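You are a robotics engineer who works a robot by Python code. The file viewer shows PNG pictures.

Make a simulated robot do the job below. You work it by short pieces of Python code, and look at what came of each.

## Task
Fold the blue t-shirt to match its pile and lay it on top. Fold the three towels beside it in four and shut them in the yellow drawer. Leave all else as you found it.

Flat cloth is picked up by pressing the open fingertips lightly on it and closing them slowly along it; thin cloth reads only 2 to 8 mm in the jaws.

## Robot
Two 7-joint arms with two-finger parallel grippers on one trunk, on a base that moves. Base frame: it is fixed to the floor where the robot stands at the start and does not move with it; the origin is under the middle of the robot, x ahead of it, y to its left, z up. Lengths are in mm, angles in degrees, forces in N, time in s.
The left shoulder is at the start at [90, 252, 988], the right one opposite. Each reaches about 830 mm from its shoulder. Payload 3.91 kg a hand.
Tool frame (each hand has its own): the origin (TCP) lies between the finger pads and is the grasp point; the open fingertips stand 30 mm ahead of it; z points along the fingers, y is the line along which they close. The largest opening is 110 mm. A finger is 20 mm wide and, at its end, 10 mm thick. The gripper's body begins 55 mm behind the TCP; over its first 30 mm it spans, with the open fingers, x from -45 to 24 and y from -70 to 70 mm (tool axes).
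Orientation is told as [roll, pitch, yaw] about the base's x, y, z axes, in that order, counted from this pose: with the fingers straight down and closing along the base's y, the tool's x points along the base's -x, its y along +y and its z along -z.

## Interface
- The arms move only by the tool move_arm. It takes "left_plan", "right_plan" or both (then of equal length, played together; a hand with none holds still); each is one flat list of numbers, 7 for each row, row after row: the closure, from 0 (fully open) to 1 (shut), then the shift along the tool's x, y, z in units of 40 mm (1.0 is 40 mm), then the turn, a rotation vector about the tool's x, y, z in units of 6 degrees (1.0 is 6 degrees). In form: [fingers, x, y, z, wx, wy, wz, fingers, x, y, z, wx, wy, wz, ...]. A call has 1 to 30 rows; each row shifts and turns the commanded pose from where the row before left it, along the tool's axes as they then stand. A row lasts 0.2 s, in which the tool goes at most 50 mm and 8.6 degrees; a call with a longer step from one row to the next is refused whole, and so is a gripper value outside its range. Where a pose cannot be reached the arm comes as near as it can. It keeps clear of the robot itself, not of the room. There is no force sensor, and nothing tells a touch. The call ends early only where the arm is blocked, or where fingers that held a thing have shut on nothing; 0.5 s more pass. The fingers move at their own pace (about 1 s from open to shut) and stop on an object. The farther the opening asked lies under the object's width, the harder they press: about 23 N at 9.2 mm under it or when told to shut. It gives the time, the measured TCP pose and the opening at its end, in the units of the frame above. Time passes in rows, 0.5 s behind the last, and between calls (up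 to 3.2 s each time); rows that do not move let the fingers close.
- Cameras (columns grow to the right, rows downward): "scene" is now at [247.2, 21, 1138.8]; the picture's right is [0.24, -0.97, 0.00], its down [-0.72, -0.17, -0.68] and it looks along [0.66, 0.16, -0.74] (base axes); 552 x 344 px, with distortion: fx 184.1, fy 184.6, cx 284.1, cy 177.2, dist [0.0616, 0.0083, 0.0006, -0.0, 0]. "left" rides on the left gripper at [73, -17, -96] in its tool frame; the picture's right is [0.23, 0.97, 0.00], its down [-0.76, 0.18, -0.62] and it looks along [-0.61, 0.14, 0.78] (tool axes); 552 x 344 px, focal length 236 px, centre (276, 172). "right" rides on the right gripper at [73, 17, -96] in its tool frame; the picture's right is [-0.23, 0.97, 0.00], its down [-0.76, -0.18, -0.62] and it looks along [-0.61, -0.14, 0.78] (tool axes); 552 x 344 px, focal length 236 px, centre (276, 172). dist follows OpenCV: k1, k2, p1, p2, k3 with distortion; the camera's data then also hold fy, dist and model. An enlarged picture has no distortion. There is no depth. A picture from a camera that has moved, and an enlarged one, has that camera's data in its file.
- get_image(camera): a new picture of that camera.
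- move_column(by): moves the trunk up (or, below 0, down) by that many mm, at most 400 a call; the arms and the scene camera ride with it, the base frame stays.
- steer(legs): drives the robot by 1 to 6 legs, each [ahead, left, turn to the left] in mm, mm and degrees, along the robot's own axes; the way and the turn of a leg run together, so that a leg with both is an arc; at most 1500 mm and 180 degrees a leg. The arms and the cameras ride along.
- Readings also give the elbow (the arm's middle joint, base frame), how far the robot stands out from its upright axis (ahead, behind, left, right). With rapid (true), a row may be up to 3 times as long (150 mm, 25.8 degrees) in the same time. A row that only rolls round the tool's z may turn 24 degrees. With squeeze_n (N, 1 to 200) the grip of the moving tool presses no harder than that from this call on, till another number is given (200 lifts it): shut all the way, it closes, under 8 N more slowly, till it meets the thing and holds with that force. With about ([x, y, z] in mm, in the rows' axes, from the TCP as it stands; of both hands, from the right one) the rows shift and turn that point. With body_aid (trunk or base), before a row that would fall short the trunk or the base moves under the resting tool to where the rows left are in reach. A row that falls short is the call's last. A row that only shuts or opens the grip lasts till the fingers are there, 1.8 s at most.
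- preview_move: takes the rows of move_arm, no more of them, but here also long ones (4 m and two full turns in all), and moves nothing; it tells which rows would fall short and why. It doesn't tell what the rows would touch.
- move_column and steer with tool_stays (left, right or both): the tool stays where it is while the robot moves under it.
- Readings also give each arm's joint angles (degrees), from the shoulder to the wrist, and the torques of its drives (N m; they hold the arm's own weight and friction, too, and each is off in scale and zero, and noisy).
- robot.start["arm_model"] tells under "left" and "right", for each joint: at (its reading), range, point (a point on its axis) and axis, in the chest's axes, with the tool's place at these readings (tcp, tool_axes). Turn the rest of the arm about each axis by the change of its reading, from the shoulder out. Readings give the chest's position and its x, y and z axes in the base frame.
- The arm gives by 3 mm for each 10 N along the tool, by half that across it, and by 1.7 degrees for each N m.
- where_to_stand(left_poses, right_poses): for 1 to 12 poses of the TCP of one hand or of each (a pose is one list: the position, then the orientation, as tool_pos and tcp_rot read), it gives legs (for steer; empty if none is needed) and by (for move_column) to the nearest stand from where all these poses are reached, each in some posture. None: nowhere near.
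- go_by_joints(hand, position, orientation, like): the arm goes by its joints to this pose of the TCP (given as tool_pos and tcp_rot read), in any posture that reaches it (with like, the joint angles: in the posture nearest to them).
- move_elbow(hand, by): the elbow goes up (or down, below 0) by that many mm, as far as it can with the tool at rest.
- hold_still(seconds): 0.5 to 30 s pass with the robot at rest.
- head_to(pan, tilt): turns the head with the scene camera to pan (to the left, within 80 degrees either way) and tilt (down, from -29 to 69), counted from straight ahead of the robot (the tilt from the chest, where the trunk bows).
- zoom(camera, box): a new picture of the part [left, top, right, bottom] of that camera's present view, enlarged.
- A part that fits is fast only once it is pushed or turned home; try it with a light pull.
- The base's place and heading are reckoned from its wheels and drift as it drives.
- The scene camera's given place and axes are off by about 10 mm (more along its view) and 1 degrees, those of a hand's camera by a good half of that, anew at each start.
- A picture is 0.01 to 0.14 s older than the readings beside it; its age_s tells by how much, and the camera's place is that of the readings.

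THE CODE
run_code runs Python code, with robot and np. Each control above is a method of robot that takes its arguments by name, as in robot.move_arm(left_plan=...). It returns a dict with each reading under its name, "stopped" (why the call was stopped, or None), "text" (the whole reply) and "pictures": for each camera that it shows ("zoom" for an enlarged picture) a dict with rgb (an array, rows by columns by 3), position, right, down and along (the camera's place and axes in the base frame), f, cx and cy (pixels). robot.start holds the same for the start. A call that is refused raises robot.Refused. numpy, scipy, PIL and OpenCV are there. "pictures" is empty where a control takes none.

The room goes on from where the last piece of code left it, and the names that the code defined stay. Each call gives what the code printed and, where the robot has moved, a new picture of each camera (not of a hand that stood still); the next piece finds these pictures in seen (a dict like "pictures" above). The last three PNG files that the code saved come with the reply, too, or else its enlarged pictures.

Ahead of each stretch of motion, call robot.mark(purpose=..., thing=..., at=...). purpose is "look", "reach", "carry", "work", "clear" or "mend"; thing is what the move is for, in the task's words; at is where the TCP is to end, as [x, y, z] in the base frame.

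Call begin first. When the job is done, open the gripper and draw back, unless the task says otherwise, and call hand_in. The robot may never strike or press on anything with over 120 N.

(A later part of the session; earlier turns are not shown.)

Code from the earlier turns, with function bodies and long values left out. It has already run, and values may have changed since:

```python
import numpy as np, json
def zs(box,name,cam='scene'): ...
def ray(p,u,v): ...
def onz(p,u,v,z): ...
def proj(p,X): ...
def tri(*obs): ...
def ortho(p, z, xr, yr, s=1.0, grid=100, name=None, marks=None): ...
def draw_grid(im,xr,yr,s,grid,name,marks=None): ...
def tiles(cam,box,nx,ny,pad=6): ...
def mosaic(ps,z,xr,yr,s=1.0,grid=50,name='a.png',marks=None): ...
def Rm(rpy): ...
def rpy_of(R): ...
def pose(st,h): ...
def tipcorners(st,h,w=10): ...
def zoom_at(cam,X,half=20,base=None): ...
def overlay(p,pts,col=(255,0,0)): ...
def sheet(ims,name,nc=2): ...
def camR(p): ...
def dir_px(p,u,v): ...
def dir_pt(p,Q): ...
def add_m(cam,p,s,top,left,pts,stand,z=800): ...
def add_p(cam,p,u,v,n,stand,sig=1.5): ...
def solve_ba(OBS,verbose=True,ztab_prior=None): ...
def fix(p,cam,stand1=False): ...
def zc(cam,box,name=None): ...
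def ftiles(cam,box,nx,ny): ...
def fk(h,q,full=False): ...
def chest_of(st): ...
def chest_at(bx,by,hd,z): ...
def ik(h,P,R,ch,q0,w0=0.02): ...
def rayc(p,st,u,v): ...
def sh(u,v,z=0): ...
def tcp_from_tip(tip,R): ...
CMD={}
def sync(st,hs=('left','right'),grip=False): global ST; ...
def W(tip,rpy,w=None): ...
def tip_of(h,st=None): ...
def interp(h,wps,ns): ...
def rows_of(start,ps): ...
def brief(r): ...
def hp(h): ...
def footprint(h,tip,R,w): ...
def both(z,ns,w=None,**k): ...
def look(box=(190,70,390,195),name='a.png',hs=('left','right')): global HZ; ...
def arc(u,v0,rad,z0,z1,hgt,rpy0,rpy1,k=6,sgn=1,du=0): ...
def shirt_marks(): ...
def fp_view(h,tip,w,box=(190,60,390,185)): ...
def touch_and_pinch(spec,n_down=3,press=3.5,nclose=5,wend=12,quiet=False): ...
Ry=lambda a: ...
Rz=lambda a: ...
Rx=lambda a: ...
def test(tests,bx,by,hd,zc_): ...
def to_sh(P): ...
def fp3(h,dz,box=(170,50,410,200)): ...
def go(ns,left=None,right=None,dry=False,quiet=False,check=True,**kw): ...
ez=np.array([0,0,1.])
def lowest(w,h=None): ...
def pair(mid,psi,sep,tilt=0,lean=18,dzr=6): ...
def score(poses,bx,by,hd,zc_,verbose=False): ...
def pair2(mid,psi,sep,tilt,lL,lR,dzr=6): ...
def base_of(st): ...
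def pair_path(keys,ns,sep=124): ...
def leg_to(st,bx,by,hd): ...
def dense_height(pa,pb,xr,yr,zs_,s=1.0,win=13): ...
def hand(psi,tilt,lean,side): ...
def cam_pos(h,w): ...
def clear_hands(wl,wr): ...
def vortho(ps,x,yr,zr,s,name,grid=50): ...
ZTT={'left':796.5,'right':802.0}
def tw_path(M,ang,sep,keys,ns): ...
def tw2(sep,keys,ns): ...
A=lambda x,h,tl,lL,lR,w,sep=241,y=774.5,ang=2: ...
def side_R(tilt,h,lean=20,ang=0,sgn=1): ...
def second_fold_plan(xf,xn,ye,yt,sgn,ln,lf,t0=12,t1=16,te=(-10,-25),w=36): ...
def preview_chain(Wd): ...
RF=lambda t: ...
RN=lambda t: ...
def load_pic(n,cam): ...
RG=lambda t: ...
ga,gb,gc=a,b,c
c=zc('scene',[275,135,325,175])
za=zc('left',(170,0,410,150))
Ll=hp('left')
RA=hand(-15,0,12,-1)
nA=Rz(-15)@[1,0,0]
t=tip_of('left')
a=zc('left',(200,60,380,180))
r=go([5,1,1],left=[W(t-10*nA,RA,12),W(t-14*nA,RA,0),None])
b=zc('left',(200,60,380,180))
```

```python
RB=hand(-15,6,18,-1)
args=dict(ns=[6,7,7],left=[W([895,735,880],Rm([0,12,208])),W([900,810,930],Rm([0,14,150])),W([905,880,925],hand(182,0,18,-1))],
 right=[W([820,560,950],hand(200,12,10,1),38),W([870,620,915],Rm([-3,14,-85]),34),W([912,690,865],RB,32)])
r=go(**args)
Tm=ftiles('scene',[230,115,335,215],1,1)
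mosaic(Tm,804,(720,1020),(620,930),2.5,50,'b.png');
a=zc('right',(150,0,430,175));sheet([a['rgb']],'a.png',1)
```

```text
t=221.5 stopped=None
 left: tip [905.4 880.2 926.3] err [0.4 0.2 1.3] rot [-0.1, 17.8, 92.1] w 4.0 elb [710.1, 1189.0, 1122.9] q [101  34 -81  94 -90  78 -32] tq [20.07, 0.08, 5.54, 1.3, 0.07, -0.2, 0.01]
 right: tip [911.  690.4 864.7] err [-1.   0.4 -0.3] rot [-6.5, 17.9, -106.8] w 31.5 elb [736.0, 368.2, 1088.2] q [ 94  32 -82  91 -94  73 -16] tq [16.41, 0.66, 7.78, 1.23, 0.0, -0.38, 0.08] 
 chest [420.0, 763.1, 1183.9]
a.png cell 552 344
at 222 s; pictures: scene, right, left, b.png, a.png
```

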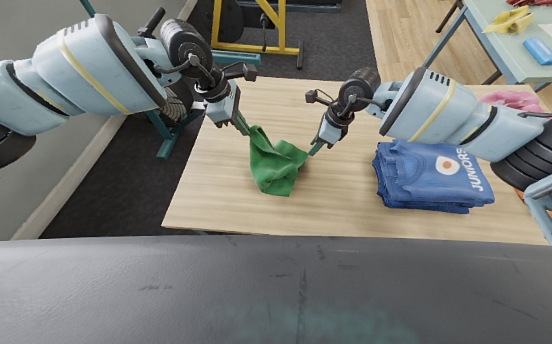

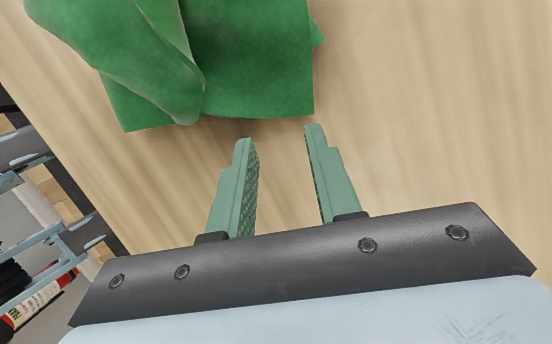

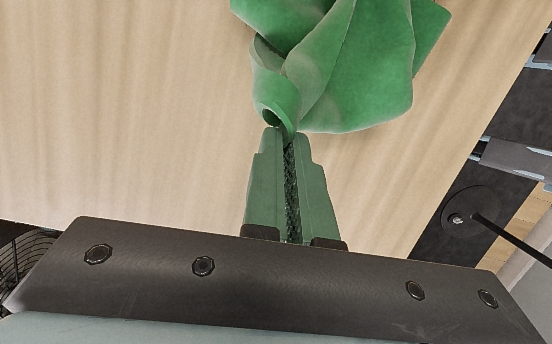

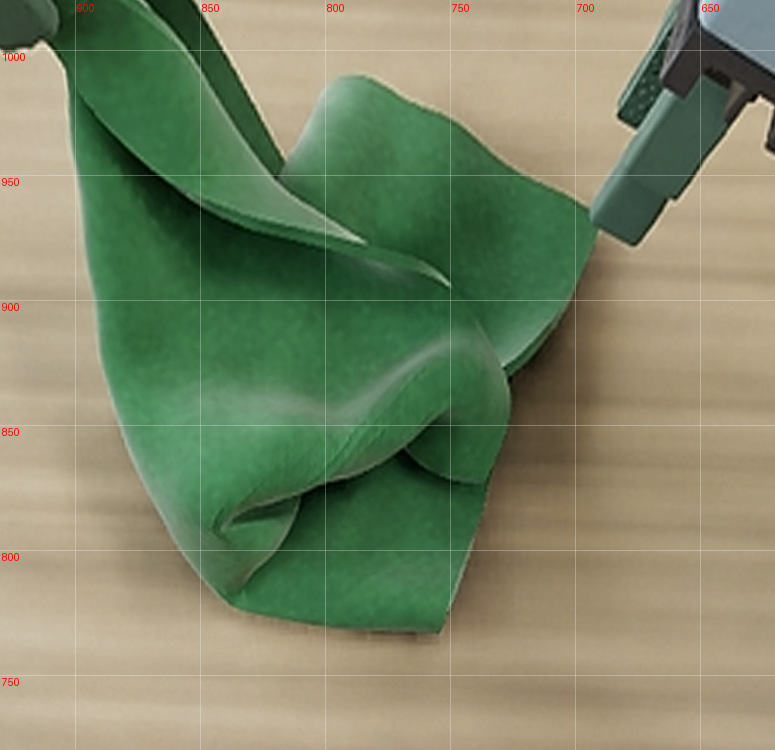

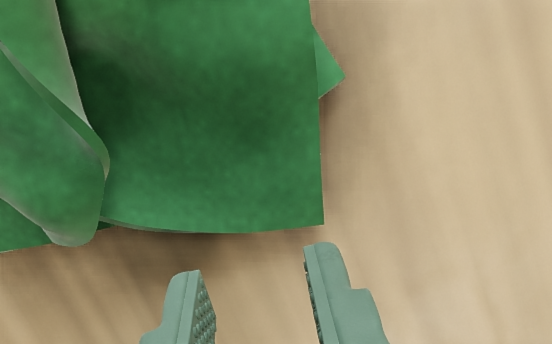

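```python
def corner_pinch_pose(C,E,inside,side,lean=18,tilt=6,w=34,along=17,out=4):
    "C corner, E another point on the held edge, inside: a point on the cloth; returns tip xy, R, outer normal"
    C=np.array(C,float);d=np.array(E,float)-C;d[2]=0;d/=np.linalg.norm(d);n=np.array([d[1],-d[0],0])
    if n@(np.array(inside,float)-C)>0: n=-n
    psi=np.degrees(np.arctan2(n[1],n[0]))
    # the wrist leans away from the edge's run, i.e. out past the corner
    for sd in(1,-1):
        R=hand(psi,tilt,lean,sd)
        if R[:,2]@d>0: break
    return C+d*along-n*(w/2-out),R,n,psi,sd
Bc=onz(a,324,225,809);Be=onz(a,313,40,812);print(Bc,Be,tri((a,324,225),(gc,421,531-347)))
tp,RB,nB,psiB,sdB=corner_pinch_pose(Bc,Be,[850,740,0],0);print(tp,psiB,sdB,rpy_of(RB))
def pinch_flat(spec,n_down=4,dtilt=3):
    "spec[h]=(tip,psi,tilt,lean,side,w): touch down to a light press, then close toward the inner finger"
    T={};Rs={};N={}
    for h,(tp,psi,tl,ln,sd,w) in spec.items():
        zc_=ZTT[h]+w/2*np.sin(np.radians(tl))+10*np.sin(np.radians(abs(ln)))+0.5
        T[h]=np.array([tp[0],tp[1],zc_]);Rs[h]=hand(psi,tl,ln,sd);N[h]=Rz(psi)@[1,0,0]
    r=go([n_down,1],**{h:[W(T[h]+3*ez,Rs[h],spec[h][5]),W(T[h]-4*ez,Rs[h])] for h in spec},quiet=True)
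    for it in range(3):
        e={h:round((tip_of(h,r)-tip_of(h))[2],1) for h in spec};print('press',e,{h:tip_of(h,r).round(1) for h in spec})
        low=[h for h in spec if e[h]<2.2]
        if not low: break
        r=go([1],**{h:[W(tip_of(h)-3*ez,Rs[h])] for h in low},quiet=True)
    wp={}
    for h,(tp,psi,tl,ln,sd,w) in spec.items():
        t=tip_of(h);t[2]=tip_of(h,r)[2]-4.5;R2=hand(psi,tl+dtilt,ln,sd)
        wp[h]=[W(t-N[h]*(w-12)/2-ez*.7,R2,12),W(t-N[h]*(w-4)/2-ez,R2,0),None]
    return go([5,1,1],**wp)
r=pinch_flat(dict(right=(tp,psiB,6,18,sdB,34)))
look((170,30,410,180))
```

```text
[932.21 691.88 809.  ] [955.54 752.85 812.  ] (array([932.3, 693.1, 809.6]), [1.2, 1.2])
[926.14 712.4  809.  ] -20.941411866265213 -1 [  -6.31   17.9  -112.89]
press {'right': np.float64(4.5)} {'right': array([924.8, 712.7, 807.8])}
t=225.6 stopped=None
 left: tip [904.4 879.9 926.1] err [-0.6 -0.1  1.1] rot [-0.2, 17.8, 92.2] w 4.0 elb [710.1, 1189.0, 1122.9] q [101  34 -81  94 -90  78 -31] tq [19.55, 0.36, 5.63, 0.81, 0.14, -0.22, -0.04]
 right: tip [913.7 718.1 807.3] err [1.5 0.3 4.9] rot [-9.3, 18.1, -113.8] w 4.5 elb [737.1, 397.1, 1056.0] q [ 89  27 -83  84 -98  68 -12] tq [11.92, -0.29, 3.43, 1.24, -0.04, 0.23, 0.15] 
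 chest [419.2, 762.9, 1184.2]
a.png cell 552 344
at 226 s; pictures: scene, right, a.png
```

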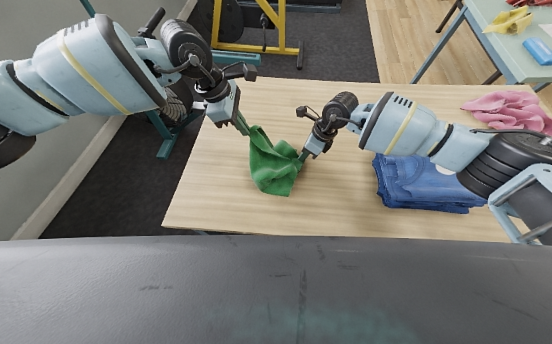

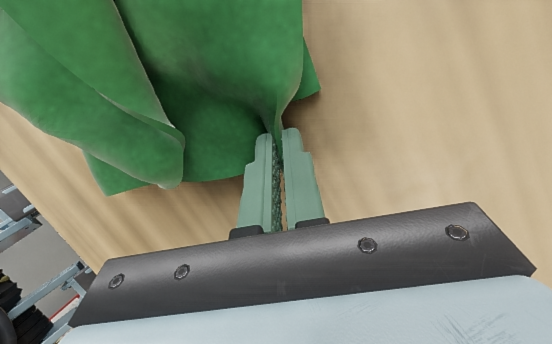

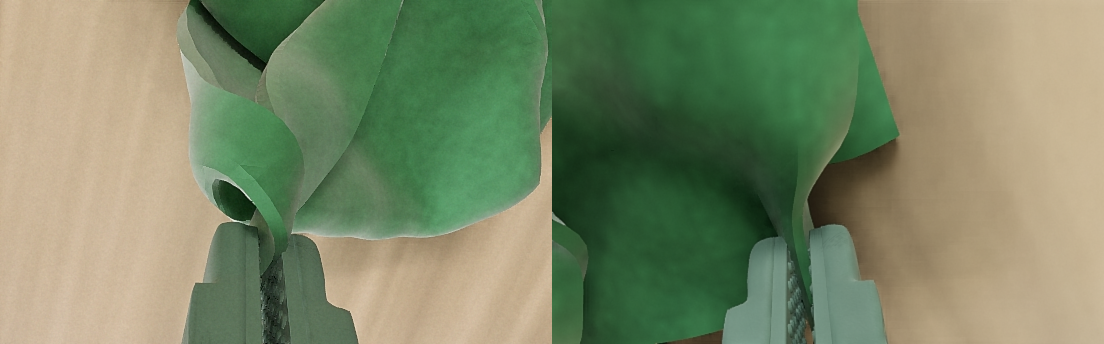

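```python
robot.mark(purpose='work',thing='green towel: spread',at=[935,892,1250])
args=dict(ns=[5,9],left=[W([912,888,985],hand(181,0,20,-1)),W([935,892,1225],hand(180,0,24,-1))],right=[W([922,680,935],hand(172,0,20,1)),W([935,657,1230],hand(180,0,24,1))])
P=go(**args,dry=True)
print([round(np.linalg.norm((l[0]+30*l[1][:,2])-(q[0]+30*q[1][:,2]))) for l,q in zip(P['left'],P['right'])])
r=go(**args)
r=robot.head_to(pan=0,tilt=48);ST=r
Tm=ftiles('scene',[170,30,380,245],2,2)
vortho(Tm,935,(580,960),(740,1280),1.4,'a.png');look((170,0,410,180),'b.png')
```

```text
left max step 35.2 0.5
right max step 36.3 3.1
every row is in reach
[203, 206, 209, 212, 214, 216, 219, 222, 226, 229, 231, 233, 235, 235]
t=228.8 stopped=None
 left: tip [ 933.9  891.3 1226.1] err [-1.1 -0.7  1.1] rot [0.0, 23.6, 89.9] w 4.0 elb [724.0, 1142.0, 1269.9] q [128  25 -69  68 -69 103 -39] tq [20.63, -0.07, 4.51, -0.23, 0.19, -0.32, 0.04]
 right: tip [ 934.4  657.1 1230. ] err [-0.6  0.1 -0. ] rot [-0.3, 24.0, -90.3] w 4.2 elb [746.0, 391.0, 1262.9] q [127  28 -66  72 -71 104 -34] tq [17.98, -1.43, 6.99, -0.06, 0.06, -0.45, 0.04] 
 chest [419.7, 763.0, 1183.8]
b.png cell 552 344
at 234 s; pictures: scene, right, left, a.png, b.png
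```

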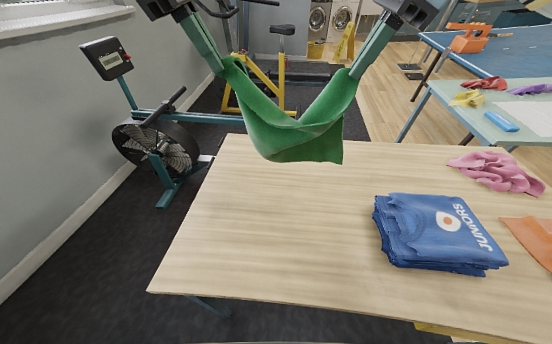

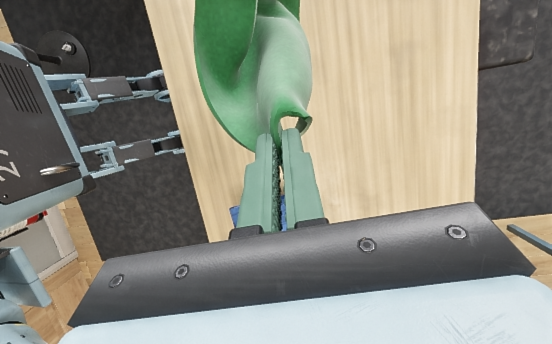

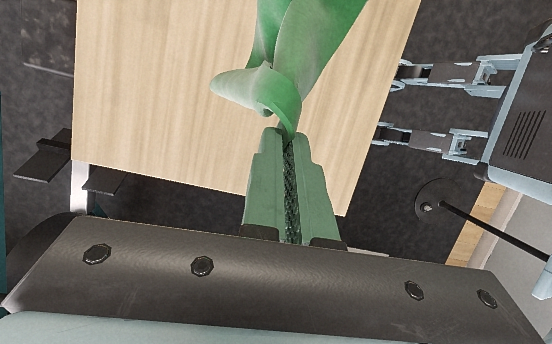

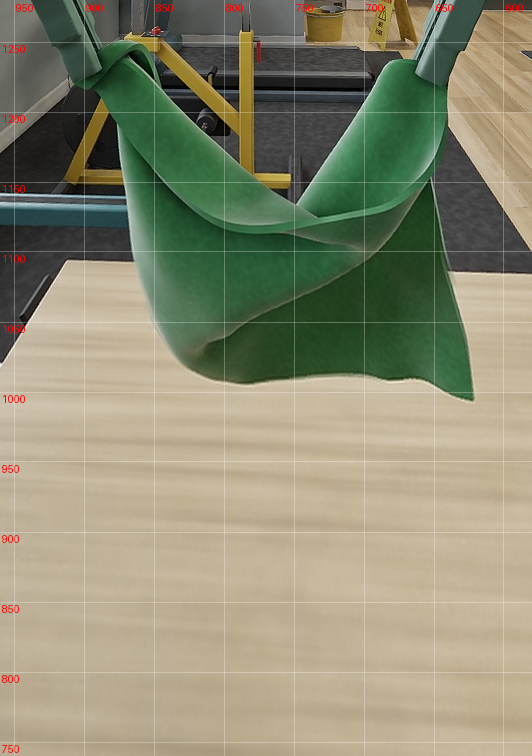

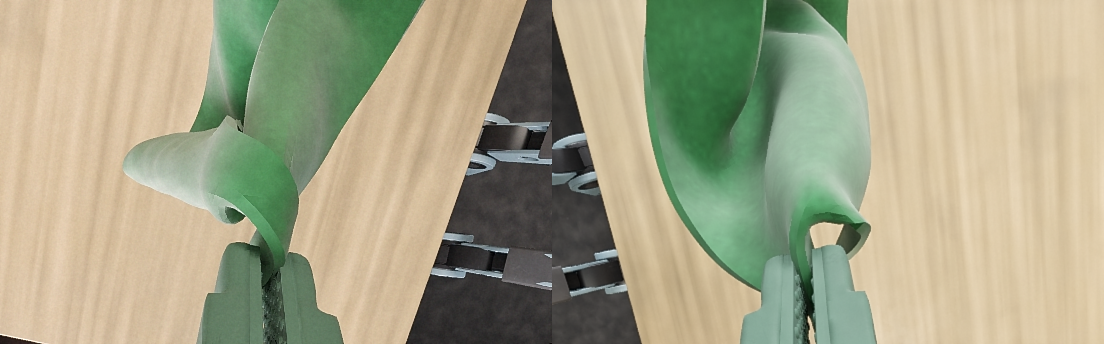

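```python
robot.mark(purpose='mend',thing='green towel: change corner',at=[740,1020,900])
keys=[(935,774.5,0,429,0,24,24),(930,880,0,270,0,22,22),(895,905,0,215,0,22,22),(810,905,0,150,0,20,22),(740,905,0,85,0,20,22)]
args=tw2(235,keys,[6,3,3,3])
r=go(**args)
r=robot.head_to(pan=0,tilt=62);ST=r
Tm=ftiles('scene',[170,115,335,225],2,1)
mosaic(Tm,802,(680,1020),(680,1110),2,50,'b.png');look((100,0,552,240),'a.png')
```

```text
t=237.5 stopped=None
 left: tip [ 738.7 1021.8  882.9] err [-1.3 -0.7  1.4] rot [0.2, 20.0, 90.1] w 4.0 elb [538.1, 1328.1, 1126.0] q [ 87  72 -79 129 -92  69 -38] tq [10.77, 3.67, 4.53, 1.23, 0.19, -0.16, 0.04]
 right: tip [738.8 787.1 886.9] err [-1.2 -0.4 -0.1] rot [0.0, 21.9, -89.8] w 4.2 elb [748.1, 396.1, 1083.9] q [  96   27  -88  123 -109   71    7] tq [13.9, -1.31, 7.47, 1.71, -0.09, -0.33, 0.04] 
 chest [420.1, 763.2, 1183.4]
a.png cell 552 344
at 239 s; pictures: scene, right, left, b.png, a.png
```

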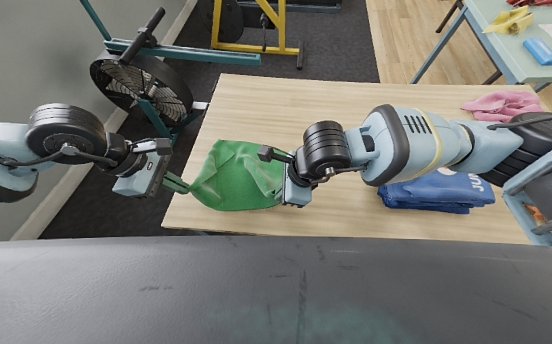

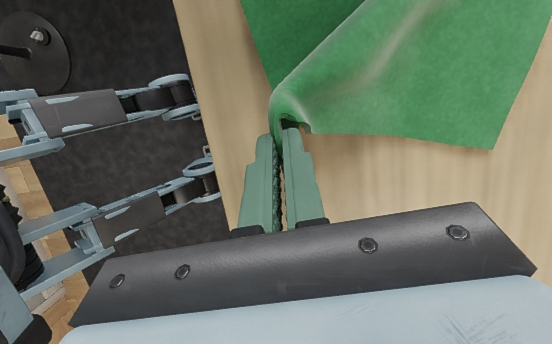

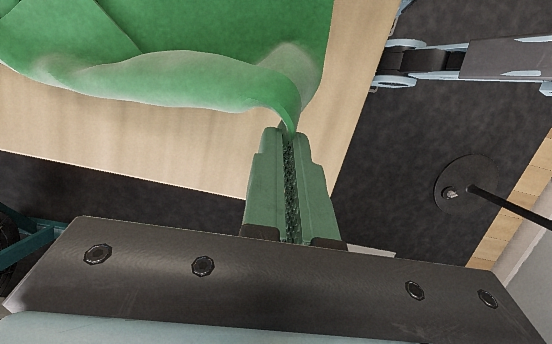

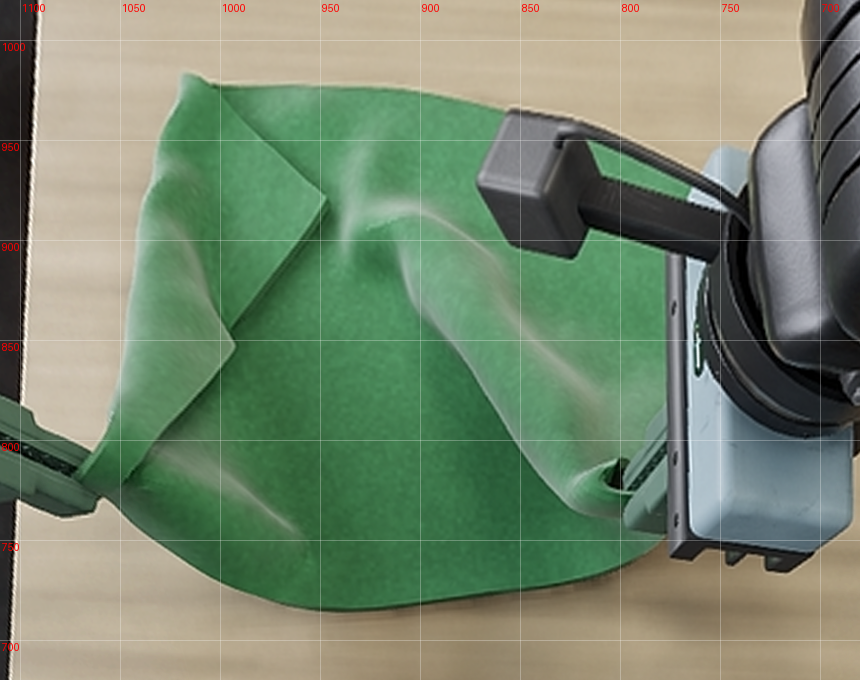

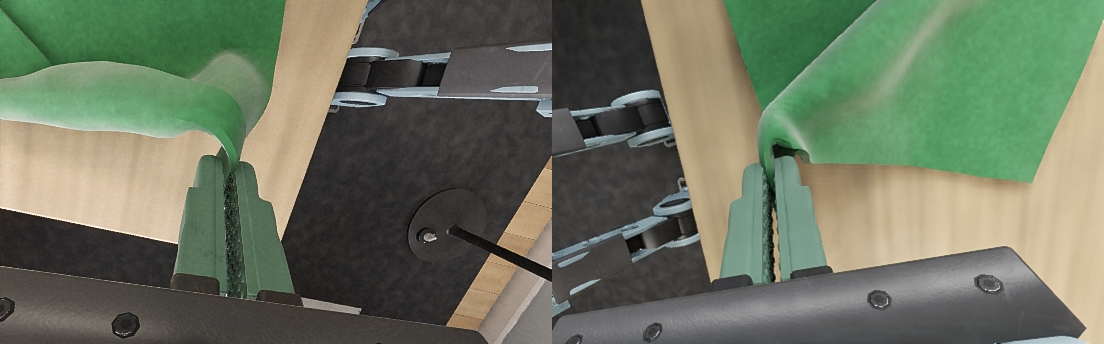

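```python
zr_=zc('right',(380,60,552,170));Rr=hp('right')
Cc=onz(Rr,493,149,805);Ce=onz(Rr,420,141,808);print(Cc,Ce,onz(Rr,530,50,805))
tp,RL_,nL_,psiL,sdL=corner_pinch_pose(Cc,Ce,[880,880,0],0,lean=6);print(tp,psiL,sdL,rpy_of(RL_))
args=dict(ns=[3,7,6],left=[W([745,1030,875],hand(180,0,20,-1),34),W([870,930,905],Rm([0,8,45]),34),W([tp[0],tp[1],838],RL_,34)],
  right=[W([739,787,875],hand(180,0,26,1)),W([742,785,860],hand(180,0,36,1)),None])
P=go(**args,dry=True)
print(clear_hands(P['left'][-1],P['right'][-1]))
```

```text
[918.49 732.39 805.  ] [855.63 752.98 808.  ] [943.12 809.97 805.  ]
[906.39 750.04 805.  ] -108.13673635077568 1 [  6.03   5.97 -17.51]
left max step 41.5 10.6
right max step 4.9 1.4
every row is in reach
[('left cam to other body', 28, 'to wrist axis', 102), ('right cam to other body', 140, 'to wrist axis', 163), ('cam-cam', 94)]
at 239 s; pictures: scene, 540_zoom.png
```

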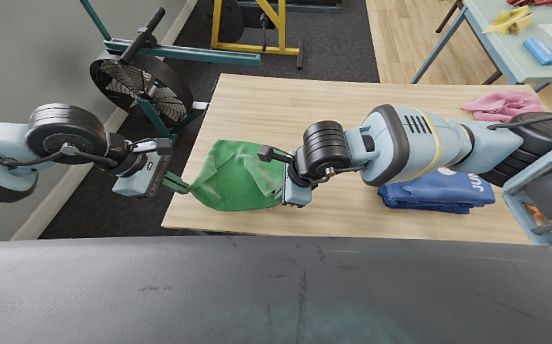

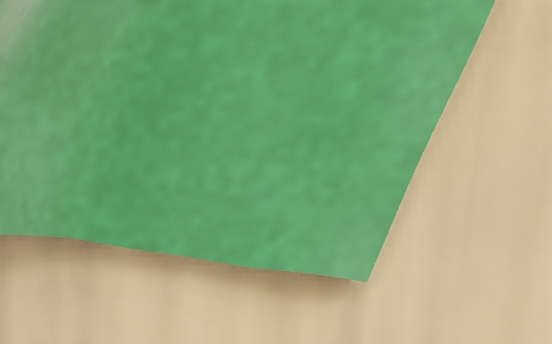

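```python
args=dict(ns=[3,8,7],left=[W([745,1030,875],hand(180,0,20,-1),34),W([875,935,905],Rm([0,8,38]),34),W([tp[0],tp[1],838],RL_,34)],
  right=[W([735,787,875],hand(180,0,26,1)),W([720,785,856],hand(180,0,36,1)),None])
r=go(**args)
print(clear_hands(CMD['left'],CMD['right']))
a=zc('left',(170,20,410,170));sheet([fp3('left',38,(170,20,410,170))],'a.png',1)
```

```text
t=243.1 stopped=None
 left: tip [905.7 750.9 838.9] err [-0.7  0.8  0.9] rot [6.3, 5.9, -17.4] w 34.2 elb [754.0, 976.1, 1104.8] q [ 100   -4  -93   60 -100   90 -135] tq [21.1, -1.72, 4.45, 1.07, 0.02, 0.06, 0.1]
 right: tip [719.6 785.1 855.3] err [-0.4  0.1 -0.7] rot [0.0, 36.0, -89.7] w 4.2 elb [707.3, 347.3, 1046.1] q [  86   36  -90  127 -119   54    3] tq [11.01, 0.24, 7.07, 2.81, -0.16, -0.6, 0.17] 
 chest [419.9, 763.7, 1184.1]
[('left cam to other body', 51, 'to wrist axis', 124), ('right cam to other body', 160, 'to wrist axis', 184), ('cam-cam', 113)]
a.png cell 552 344
at 243 s; pictures: scene, right, left, a.png
```

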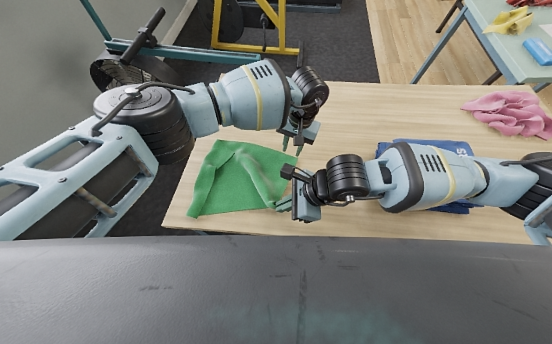

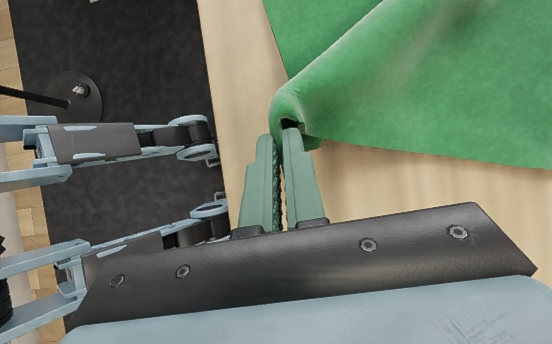

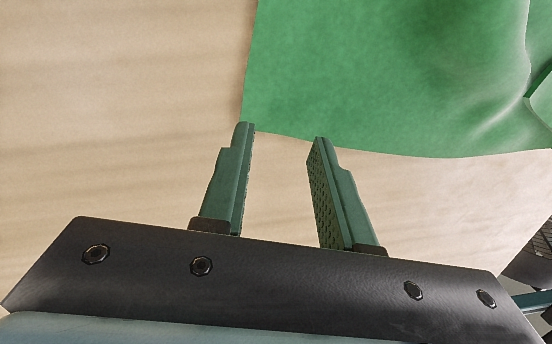

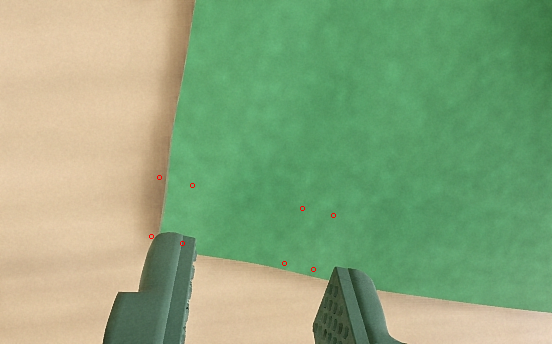

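```python
Cc=onz(a,159,249,800);Ce=onz(a,187,60,801);print(Cc,Ce)
tp,RL_,nL_,psiL,sdL=corner_pinch_pose(Cc,Ce,[880,880,0],0,lean=6);print(tp,psiL,sdL)
r=pinch_flat(dict(left=(tp,psiL,6,6,sdL,34)))
look((170,30,410,180))
```

```text
[909.86 724.12 800.  ] [857.73 741.04 801.  ]
[897.7  741.74 800.  ] -107.98186951436773 1
press {'left': np.float64(4.2)} {'left': array([897.2, 742. , 800. ])}
t=246.4 stopped=None
 left: tip [902.1 754.5 799.1] err [-0.3 -1.5  4.6] rot [9.2, 6.0, -17.3] w 4.5 elb [747.1, 964.0, 1087.0] q [  98   -6  -97   56 -102   88 -136] tq [16.0, -0.82, 2.33, -0.52, -0.02, 0.04, 0.04]
 right: tip [719.1 784.6 855.3] err [-0.9 -0.4 -0.7] rot [0.1, 36.0, -89.7] w 4.2 elb [707.3, 347.3, 1046.1] q [  86   36  -90  127 -119   54    3] tq [11.58, 0.22, 6.21, 3.02, -0.2, -0.64, 0.07] 
 chest [419.2, 763.3, 1183.8]
a.png cell 552 344
at 246 s; pictures: scene, left, a.png
```

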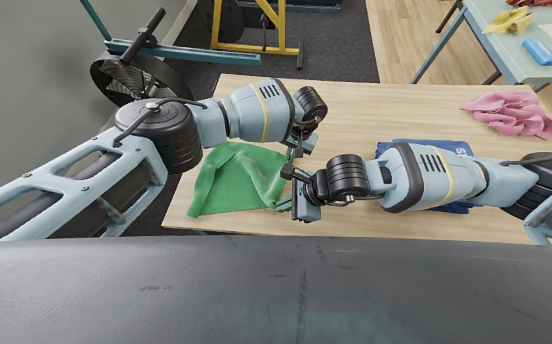

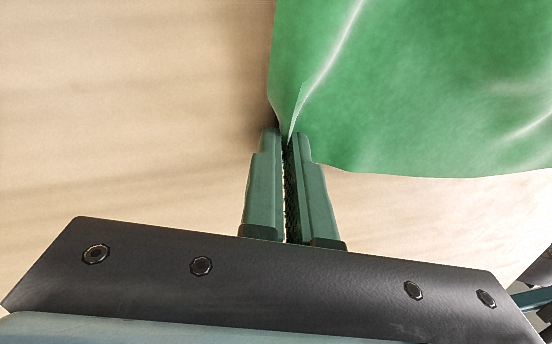

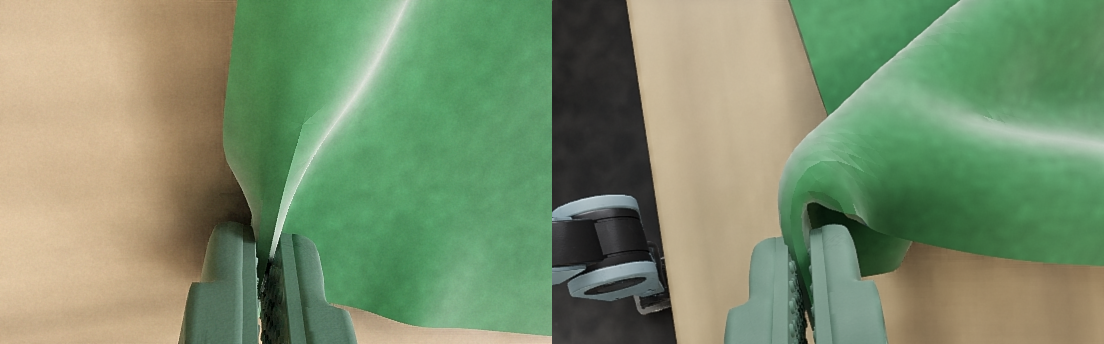

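```python
robot.mark(purpose='work',thing='green towel: spread',at=[935,892,1250])
args=dict(ns=[6,6,4],left=[W([915,800,950],hand(112,3,14,-1)),W([930,868,1130],hand(160,0,20,-1)),W([935,891,1228],hand(180,0,24,-1))],
 right=[W([755,690,965],hand(160,0,28,1)),W([870,655,1137],hand(168,0,24,1)),W([935,658,1233],hand(180,0,24,1))])
P=go(**args,dry=True)
print([round(np.linalg.norm((l[0]+30*l[1][:,2])-(q[0]+30*q[1][:,2]))) for l,q in zip(P['left'],P['right'])])
r=go(**args)
r=robot.head_to(pan=0,tilt=52);ST=r
Tm=ftiles('scene',[170,20,380,225],2,2)
vortho(Tm,935,(580,960),(740,1280),1.4,'a.png');look((170,0,410,180),'b.png')
```

```text
left max step 34.2 8.0
right max step 39.1 3.6
every row is in reach
[190, 187, 187, 188, 191, 195, 198, 201, 206, 211, 217, 221, 225, 228, 231, 233]
t=250.2 stopped=None
 left: tip [ 934.5  888.8 1229.5] err [-0.5 -2.2  1.5] rot [0.0, 23.9, 90.1] w 4.2 elb [727.9, 1137.0, 1266.1] q [127  24 -66  67 -71 104 -39] tq [21.47, 0.2, 4.22, -0.67, 0.08, 0.05, 0.05]
 right: tip [ 934.5  658.9 1232.8] err [-0.5  0.9 -0.2] rot [0.2, 23.8, -90.1] w 4.2 elb [745.9, 392.0, 1266.1] q [128  28 -67  72 -70 103 -34] tq [17.97, -0.12, 7.2, -0.9, -0.16, -0.12, 0.03] 
 chest [420.2, 763.1, 1183.4]
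b.png cell 552 344
at 254 s; pictures: scene, right, left, a.png, b.png
```

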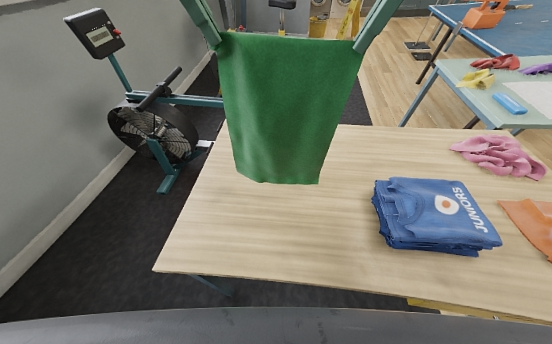

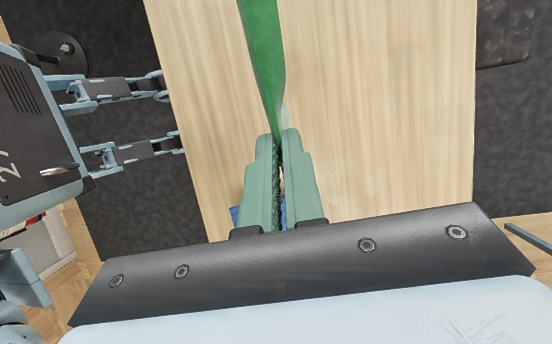

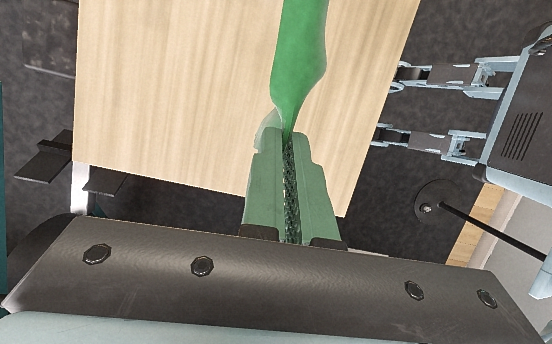

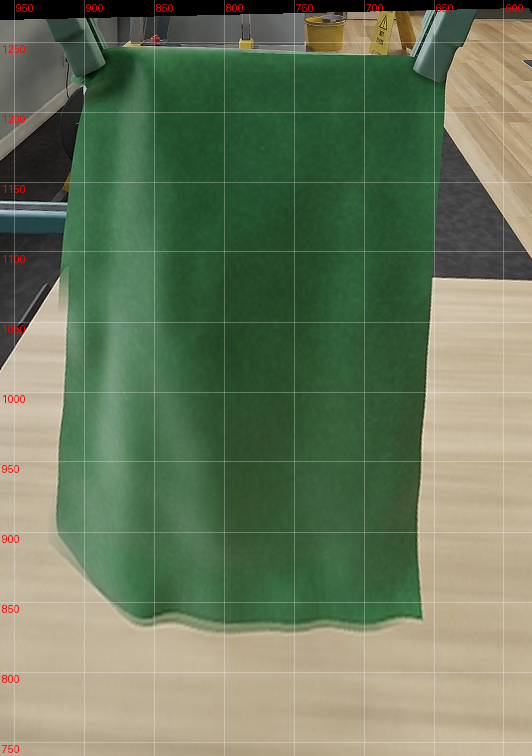

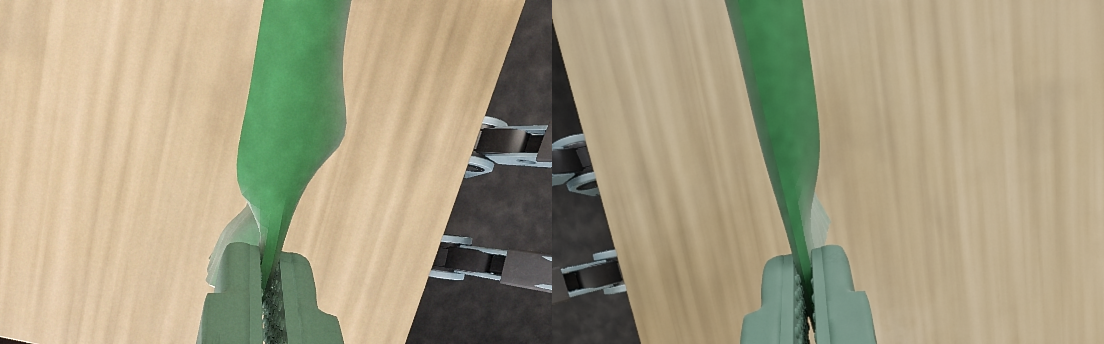

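```python
robot.mark(purpose='work',thing='green towel: first fold',at=[905,880,835])
keys=[(935,774.5,0,432,0,24,24),(935,774.5,0,400,0,24,24),(910,774.5,0,372,0,24,24),(870,774.5,0,340,0,24,24),(790,774.5,0,262,0,24,24),(706,774.5,0,182,-8,24,24)]
r=go(**tw2(228,keys,[2,2,2,4,5]))
r=robot.head_to(pan=0,tilt=62);ST=r
Tm=ftiles('scene',[215,125,355,215],2,1)
mosaic(Tm,800,(680,1000),(590,960),2,50,'a.png');
```

```text
t=257.3 stopped=None
 left: tip [705.3 888.3 979.8] err [-0.7 -0.2  1.3] rot [8.6, 23.7, 93.8] w 4.2 elb [643.1, 1269.0, 1131.1] q [ 99  52 -74 134 -80  77 -10] tq [13.69, 0.93, 4.47, -0.34, 0.26, -0.13, 0.04]
 right: tip [705.2 660.2 984. ] err [-0.8 -0.3 -0. ] rot [-8.5, 23.5, -93.7] w 4.2 elb [676.0, 272.2, 1133.0] q [100  53 -74 137 -82  76  -3] tq [11.19, 0.87, 6.71, -0.85, 0.11, -0.26, 0.07] 
 chest [420.1, 763.2, 1183.5]
at 259 s; pictures: scene, right, left, a.png
```

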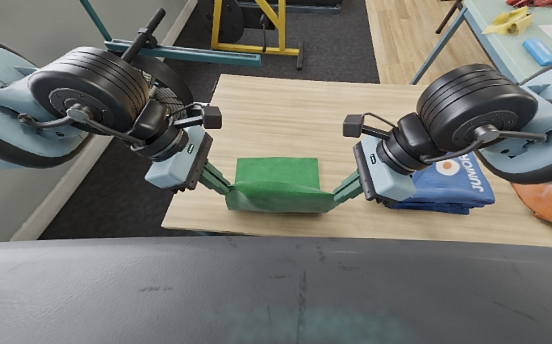

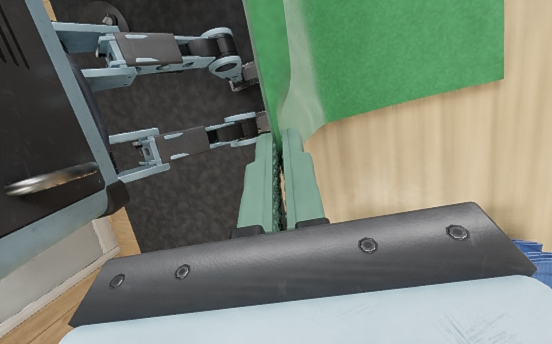

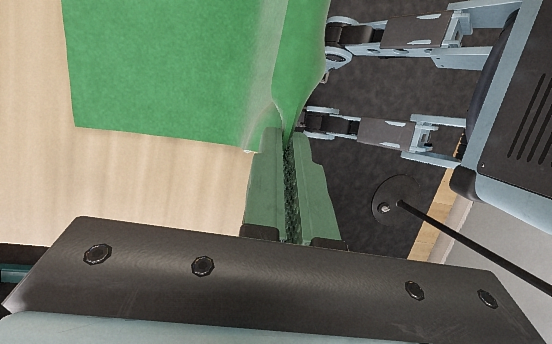

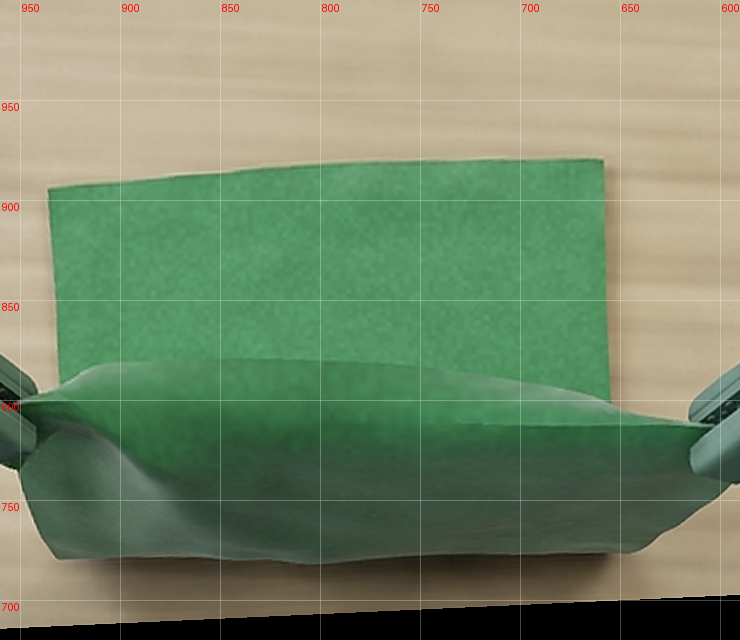

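```python
keys=[(706,774.5,0,182,-8,24,24),(765,776,1.5,158,-15,24,24),(828,777,3,113,-22,24,24),(868,778,4,58,-27,24,24),(886,778,4.5,17,-30,24,24)]
r=go(**tw2(228,keys,[3,3,3,3]))
Tm=ftiles('scene',[215,125,355,225],2,1)
mosaic(Tm,804,(680,1000),(590,960),2,50,'a.png');look((150,20,430,195),'b.png')
```

```text
t=261.7 stopped=None
 left: tip [877.3 891.3 814.9] err [ 0.2 -0.4  1.4] rot [32.1, 20.5, 107.2] w 4.0 elb [712.1, 1146.2, 1052.1] q [ 88  26 -80  65 -72  86 -47] tq [20.28, 1.62, 4.3, 2.14, 0.32, 0.11, 0.06]
 right: tip [894.4 663.9 818.8] err [-0.6 -0.5 -0.2] rot [-32.5, 20.4, -98.0] w 4.0 elb [747.1, 422.0, 1058.0] q [ 90  22 -80  58 -72  91 -53] tq [18.33, 0.76, 6.35, 1.91, 0.12, 0.2, 0.2] 
 chest [420.3, 763.2, 1183.3]
b.png cell 552 344
at 262 s; pictures: scene, right, left, a.png, b.png
```

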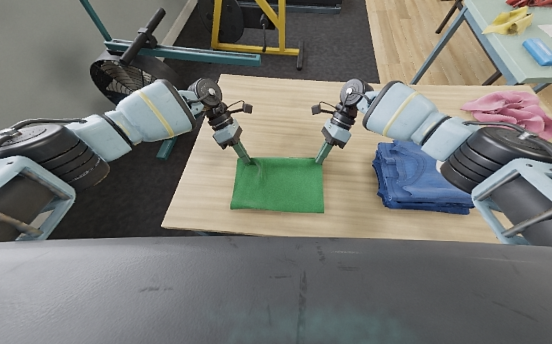

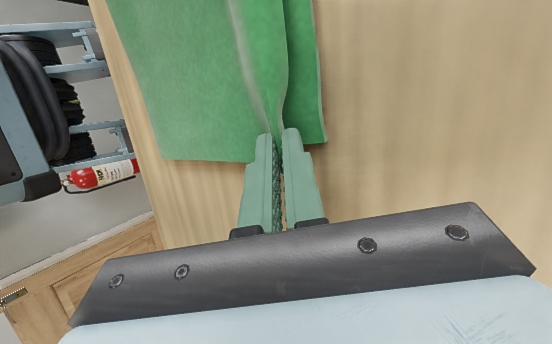

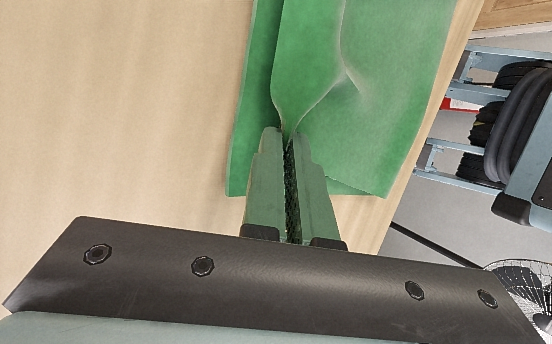

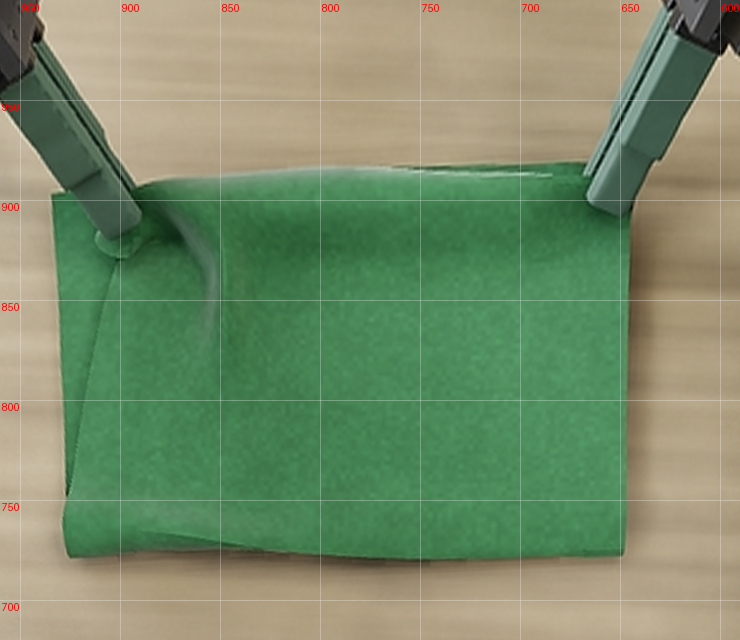

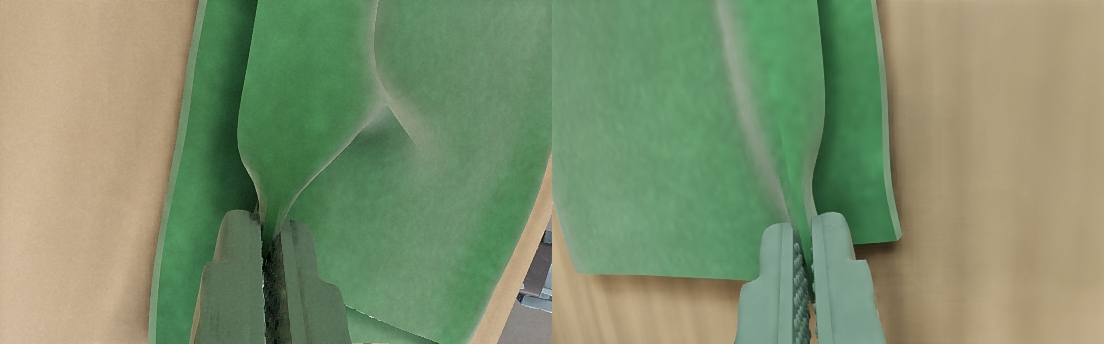

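```python
T=ftiles('scene',(120,40,440,300),3,3)
mosaic(T,803,(660,1000),(580,1010),2.2,50,'a.png')
look((150,40,430,215),'b.png')
```

```text
b.png cell 552 344
at 262 s; pictures: a.png, b.png
```

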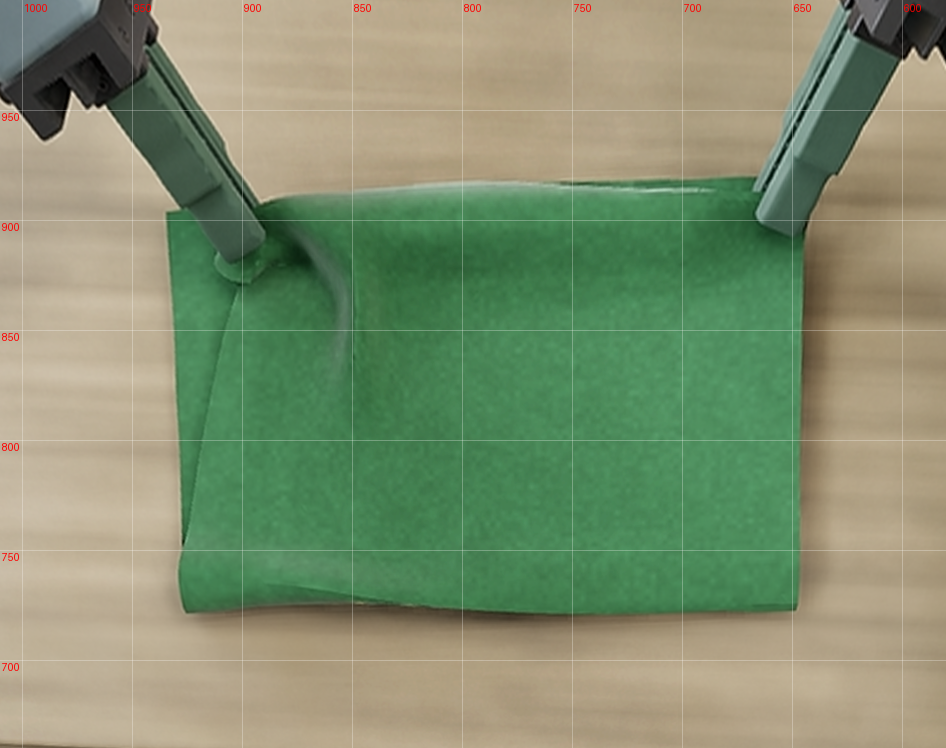

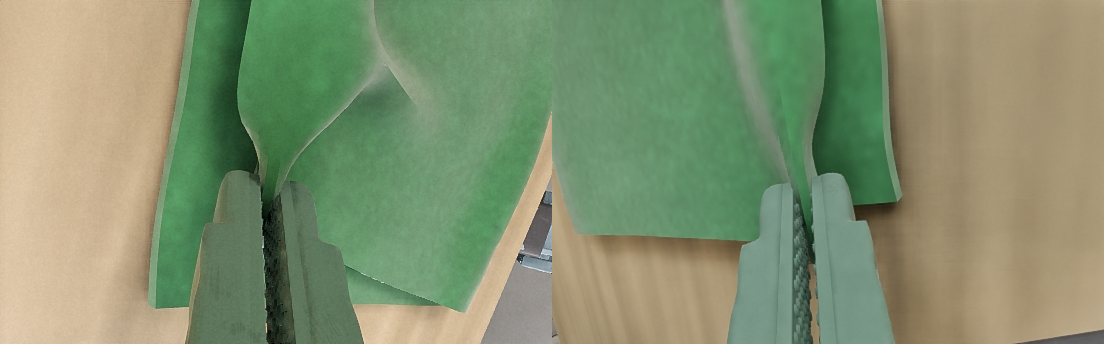

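```python
tl=tip_of('left');tr=tip_of('right');print(tl,tr)
robot.mark(purpose='work',thing='green towel',at=[895,925,838])
l=Rz(4.5)@[0,1,0];f=Rz(4.5)@[1,0,0]
L1=tl+l*20+f*5
r=go([3,1],left=[W(L1,hand(184.5,-30,24,-1)),None],right=[W(tr+f*1,hand(184.5,-30,24,1)),None])
T=ftiles('scene',(120,40,440,300),3,3)
mosaic(T,803,(660,1000),(580,1010),2.2,50,'a.png')
look((150,40,430,215),'b.png')
```

```text
[877.06 891.65 813.5 ] [894.94 664.35 819.  ]
t=262.7 stopped=None
 left: tip [879.5 907.8 815.7] err [-1.  -4.2  2.2] rot [32.2, 20.9, 107.2] w 4.0 elb [709.0, 1152.9, 1053.1] q [ 88  28 -80  64 -72  87 -49] tq [20.86, 7.0, 3.76, -0.85, -0.53, 1.02, 0.04]
 right: tip [894.7 668.7 819.1] err [-1.2  4.2  0.1] rot [-32.5, 21.0, -98.2] w 4.0 elb [747.8, 425.1, 1057.0] q [ 90  22 -80  58 -72  91 -54] tq [18.59, 4.42, 5.29, -0.91, -1.0, 1.26, 0.08] 
 chest [420.2, 763.2, 1183.2]
b.png cell 552 344
at 263 s; pictures: scene, right, left, a.png, b.png
```

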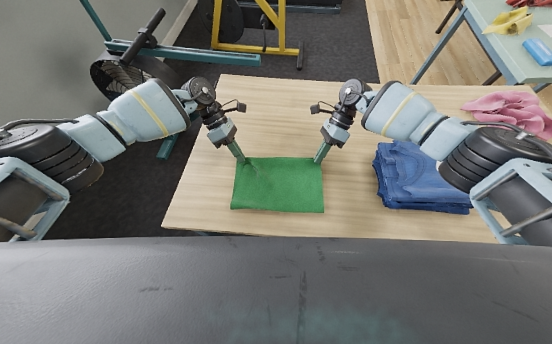

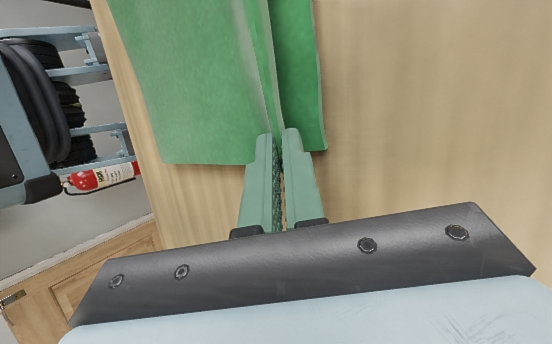

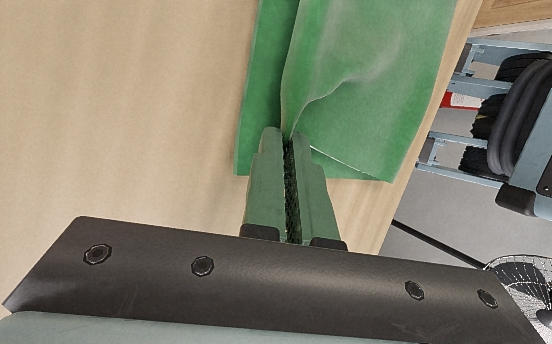

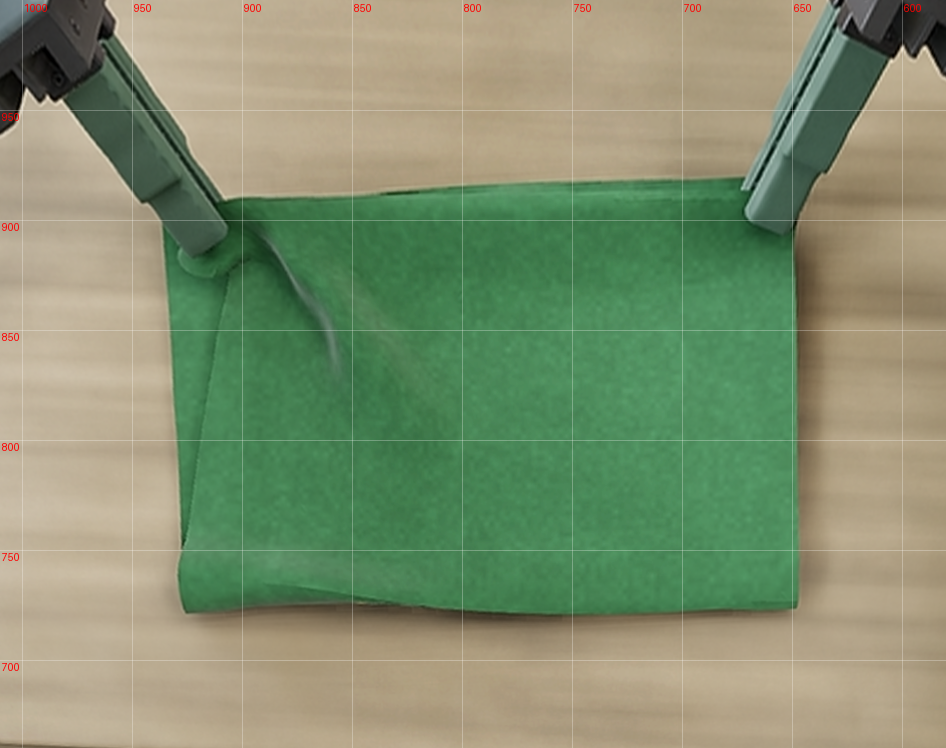

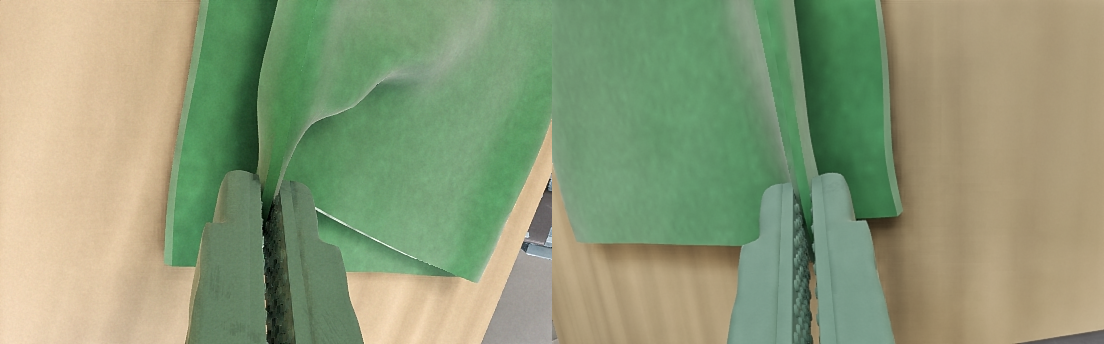

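```python
tl=tip_of('left',ST);tr=tip_of('right',ST)
robot.mark(purpose='clear',thing='green towel',at=[930,930,900])
def at(p,h,hh): q=p.copy();q[2]=ZTT[h]+hh;return q
Lw=[W(at(tl+f*10,'left',22),hand(184.5,-18,24,-1),26),W(at(tl+f*42+l*10,'left',18),hand(184.5,0,22,-1),30),W(at(tl+f*46+l*14,'left',75),hand(184.5,0,20,-1),36)]
Rw=[W(at(tr+f*10,'right',22),hand(184.5,-18,24,1),26),W(at(tr+f*42,'right',18),hand(184.5,0,22,1),30),W(at(tr+f*46,'right',75),hand(184.5,0,20,1),36)]
r=go([3,4,3],left=Lw,right=Rw)
T=ftiles('scene',(120,40,440,300),3,3)
mosaic(T,803,(660,1000),(580,1010),2.2,50,'a.png')
look((100,0,460,225),'b.png')
```

```text
t=265.2 stopped=None
 left: tip [924.1 926.  873.5] err [-0.2  0.6  2. ] rot [-0.2, 19.8, 94.5] w 36.0 elb [691.2, 1208.9, 1098.0] q [ 96  38 -81  89 -91  72 -40] tq [19.27, 0.41, 5.58, 1.48, 0.21, -0.23, 0.09]
 right: tip [939.9 671.9 876.5] err [-0.7 -0.4 -0.5] rot [0.0, 19.8, -85.6] w 36.2 elb [739.1, 369.0, 1099.9] q [ 97  32 -82  85 -90  74 -43] tq [18.28, 0.72, 7.95, 1.31, 0.19, -0.28, 0.11] 
 chest [420.2, 763.2, 1183.5]
b.png cell 552 344
at 265 s; pictures: scene, right, left, a.png, b.png
```

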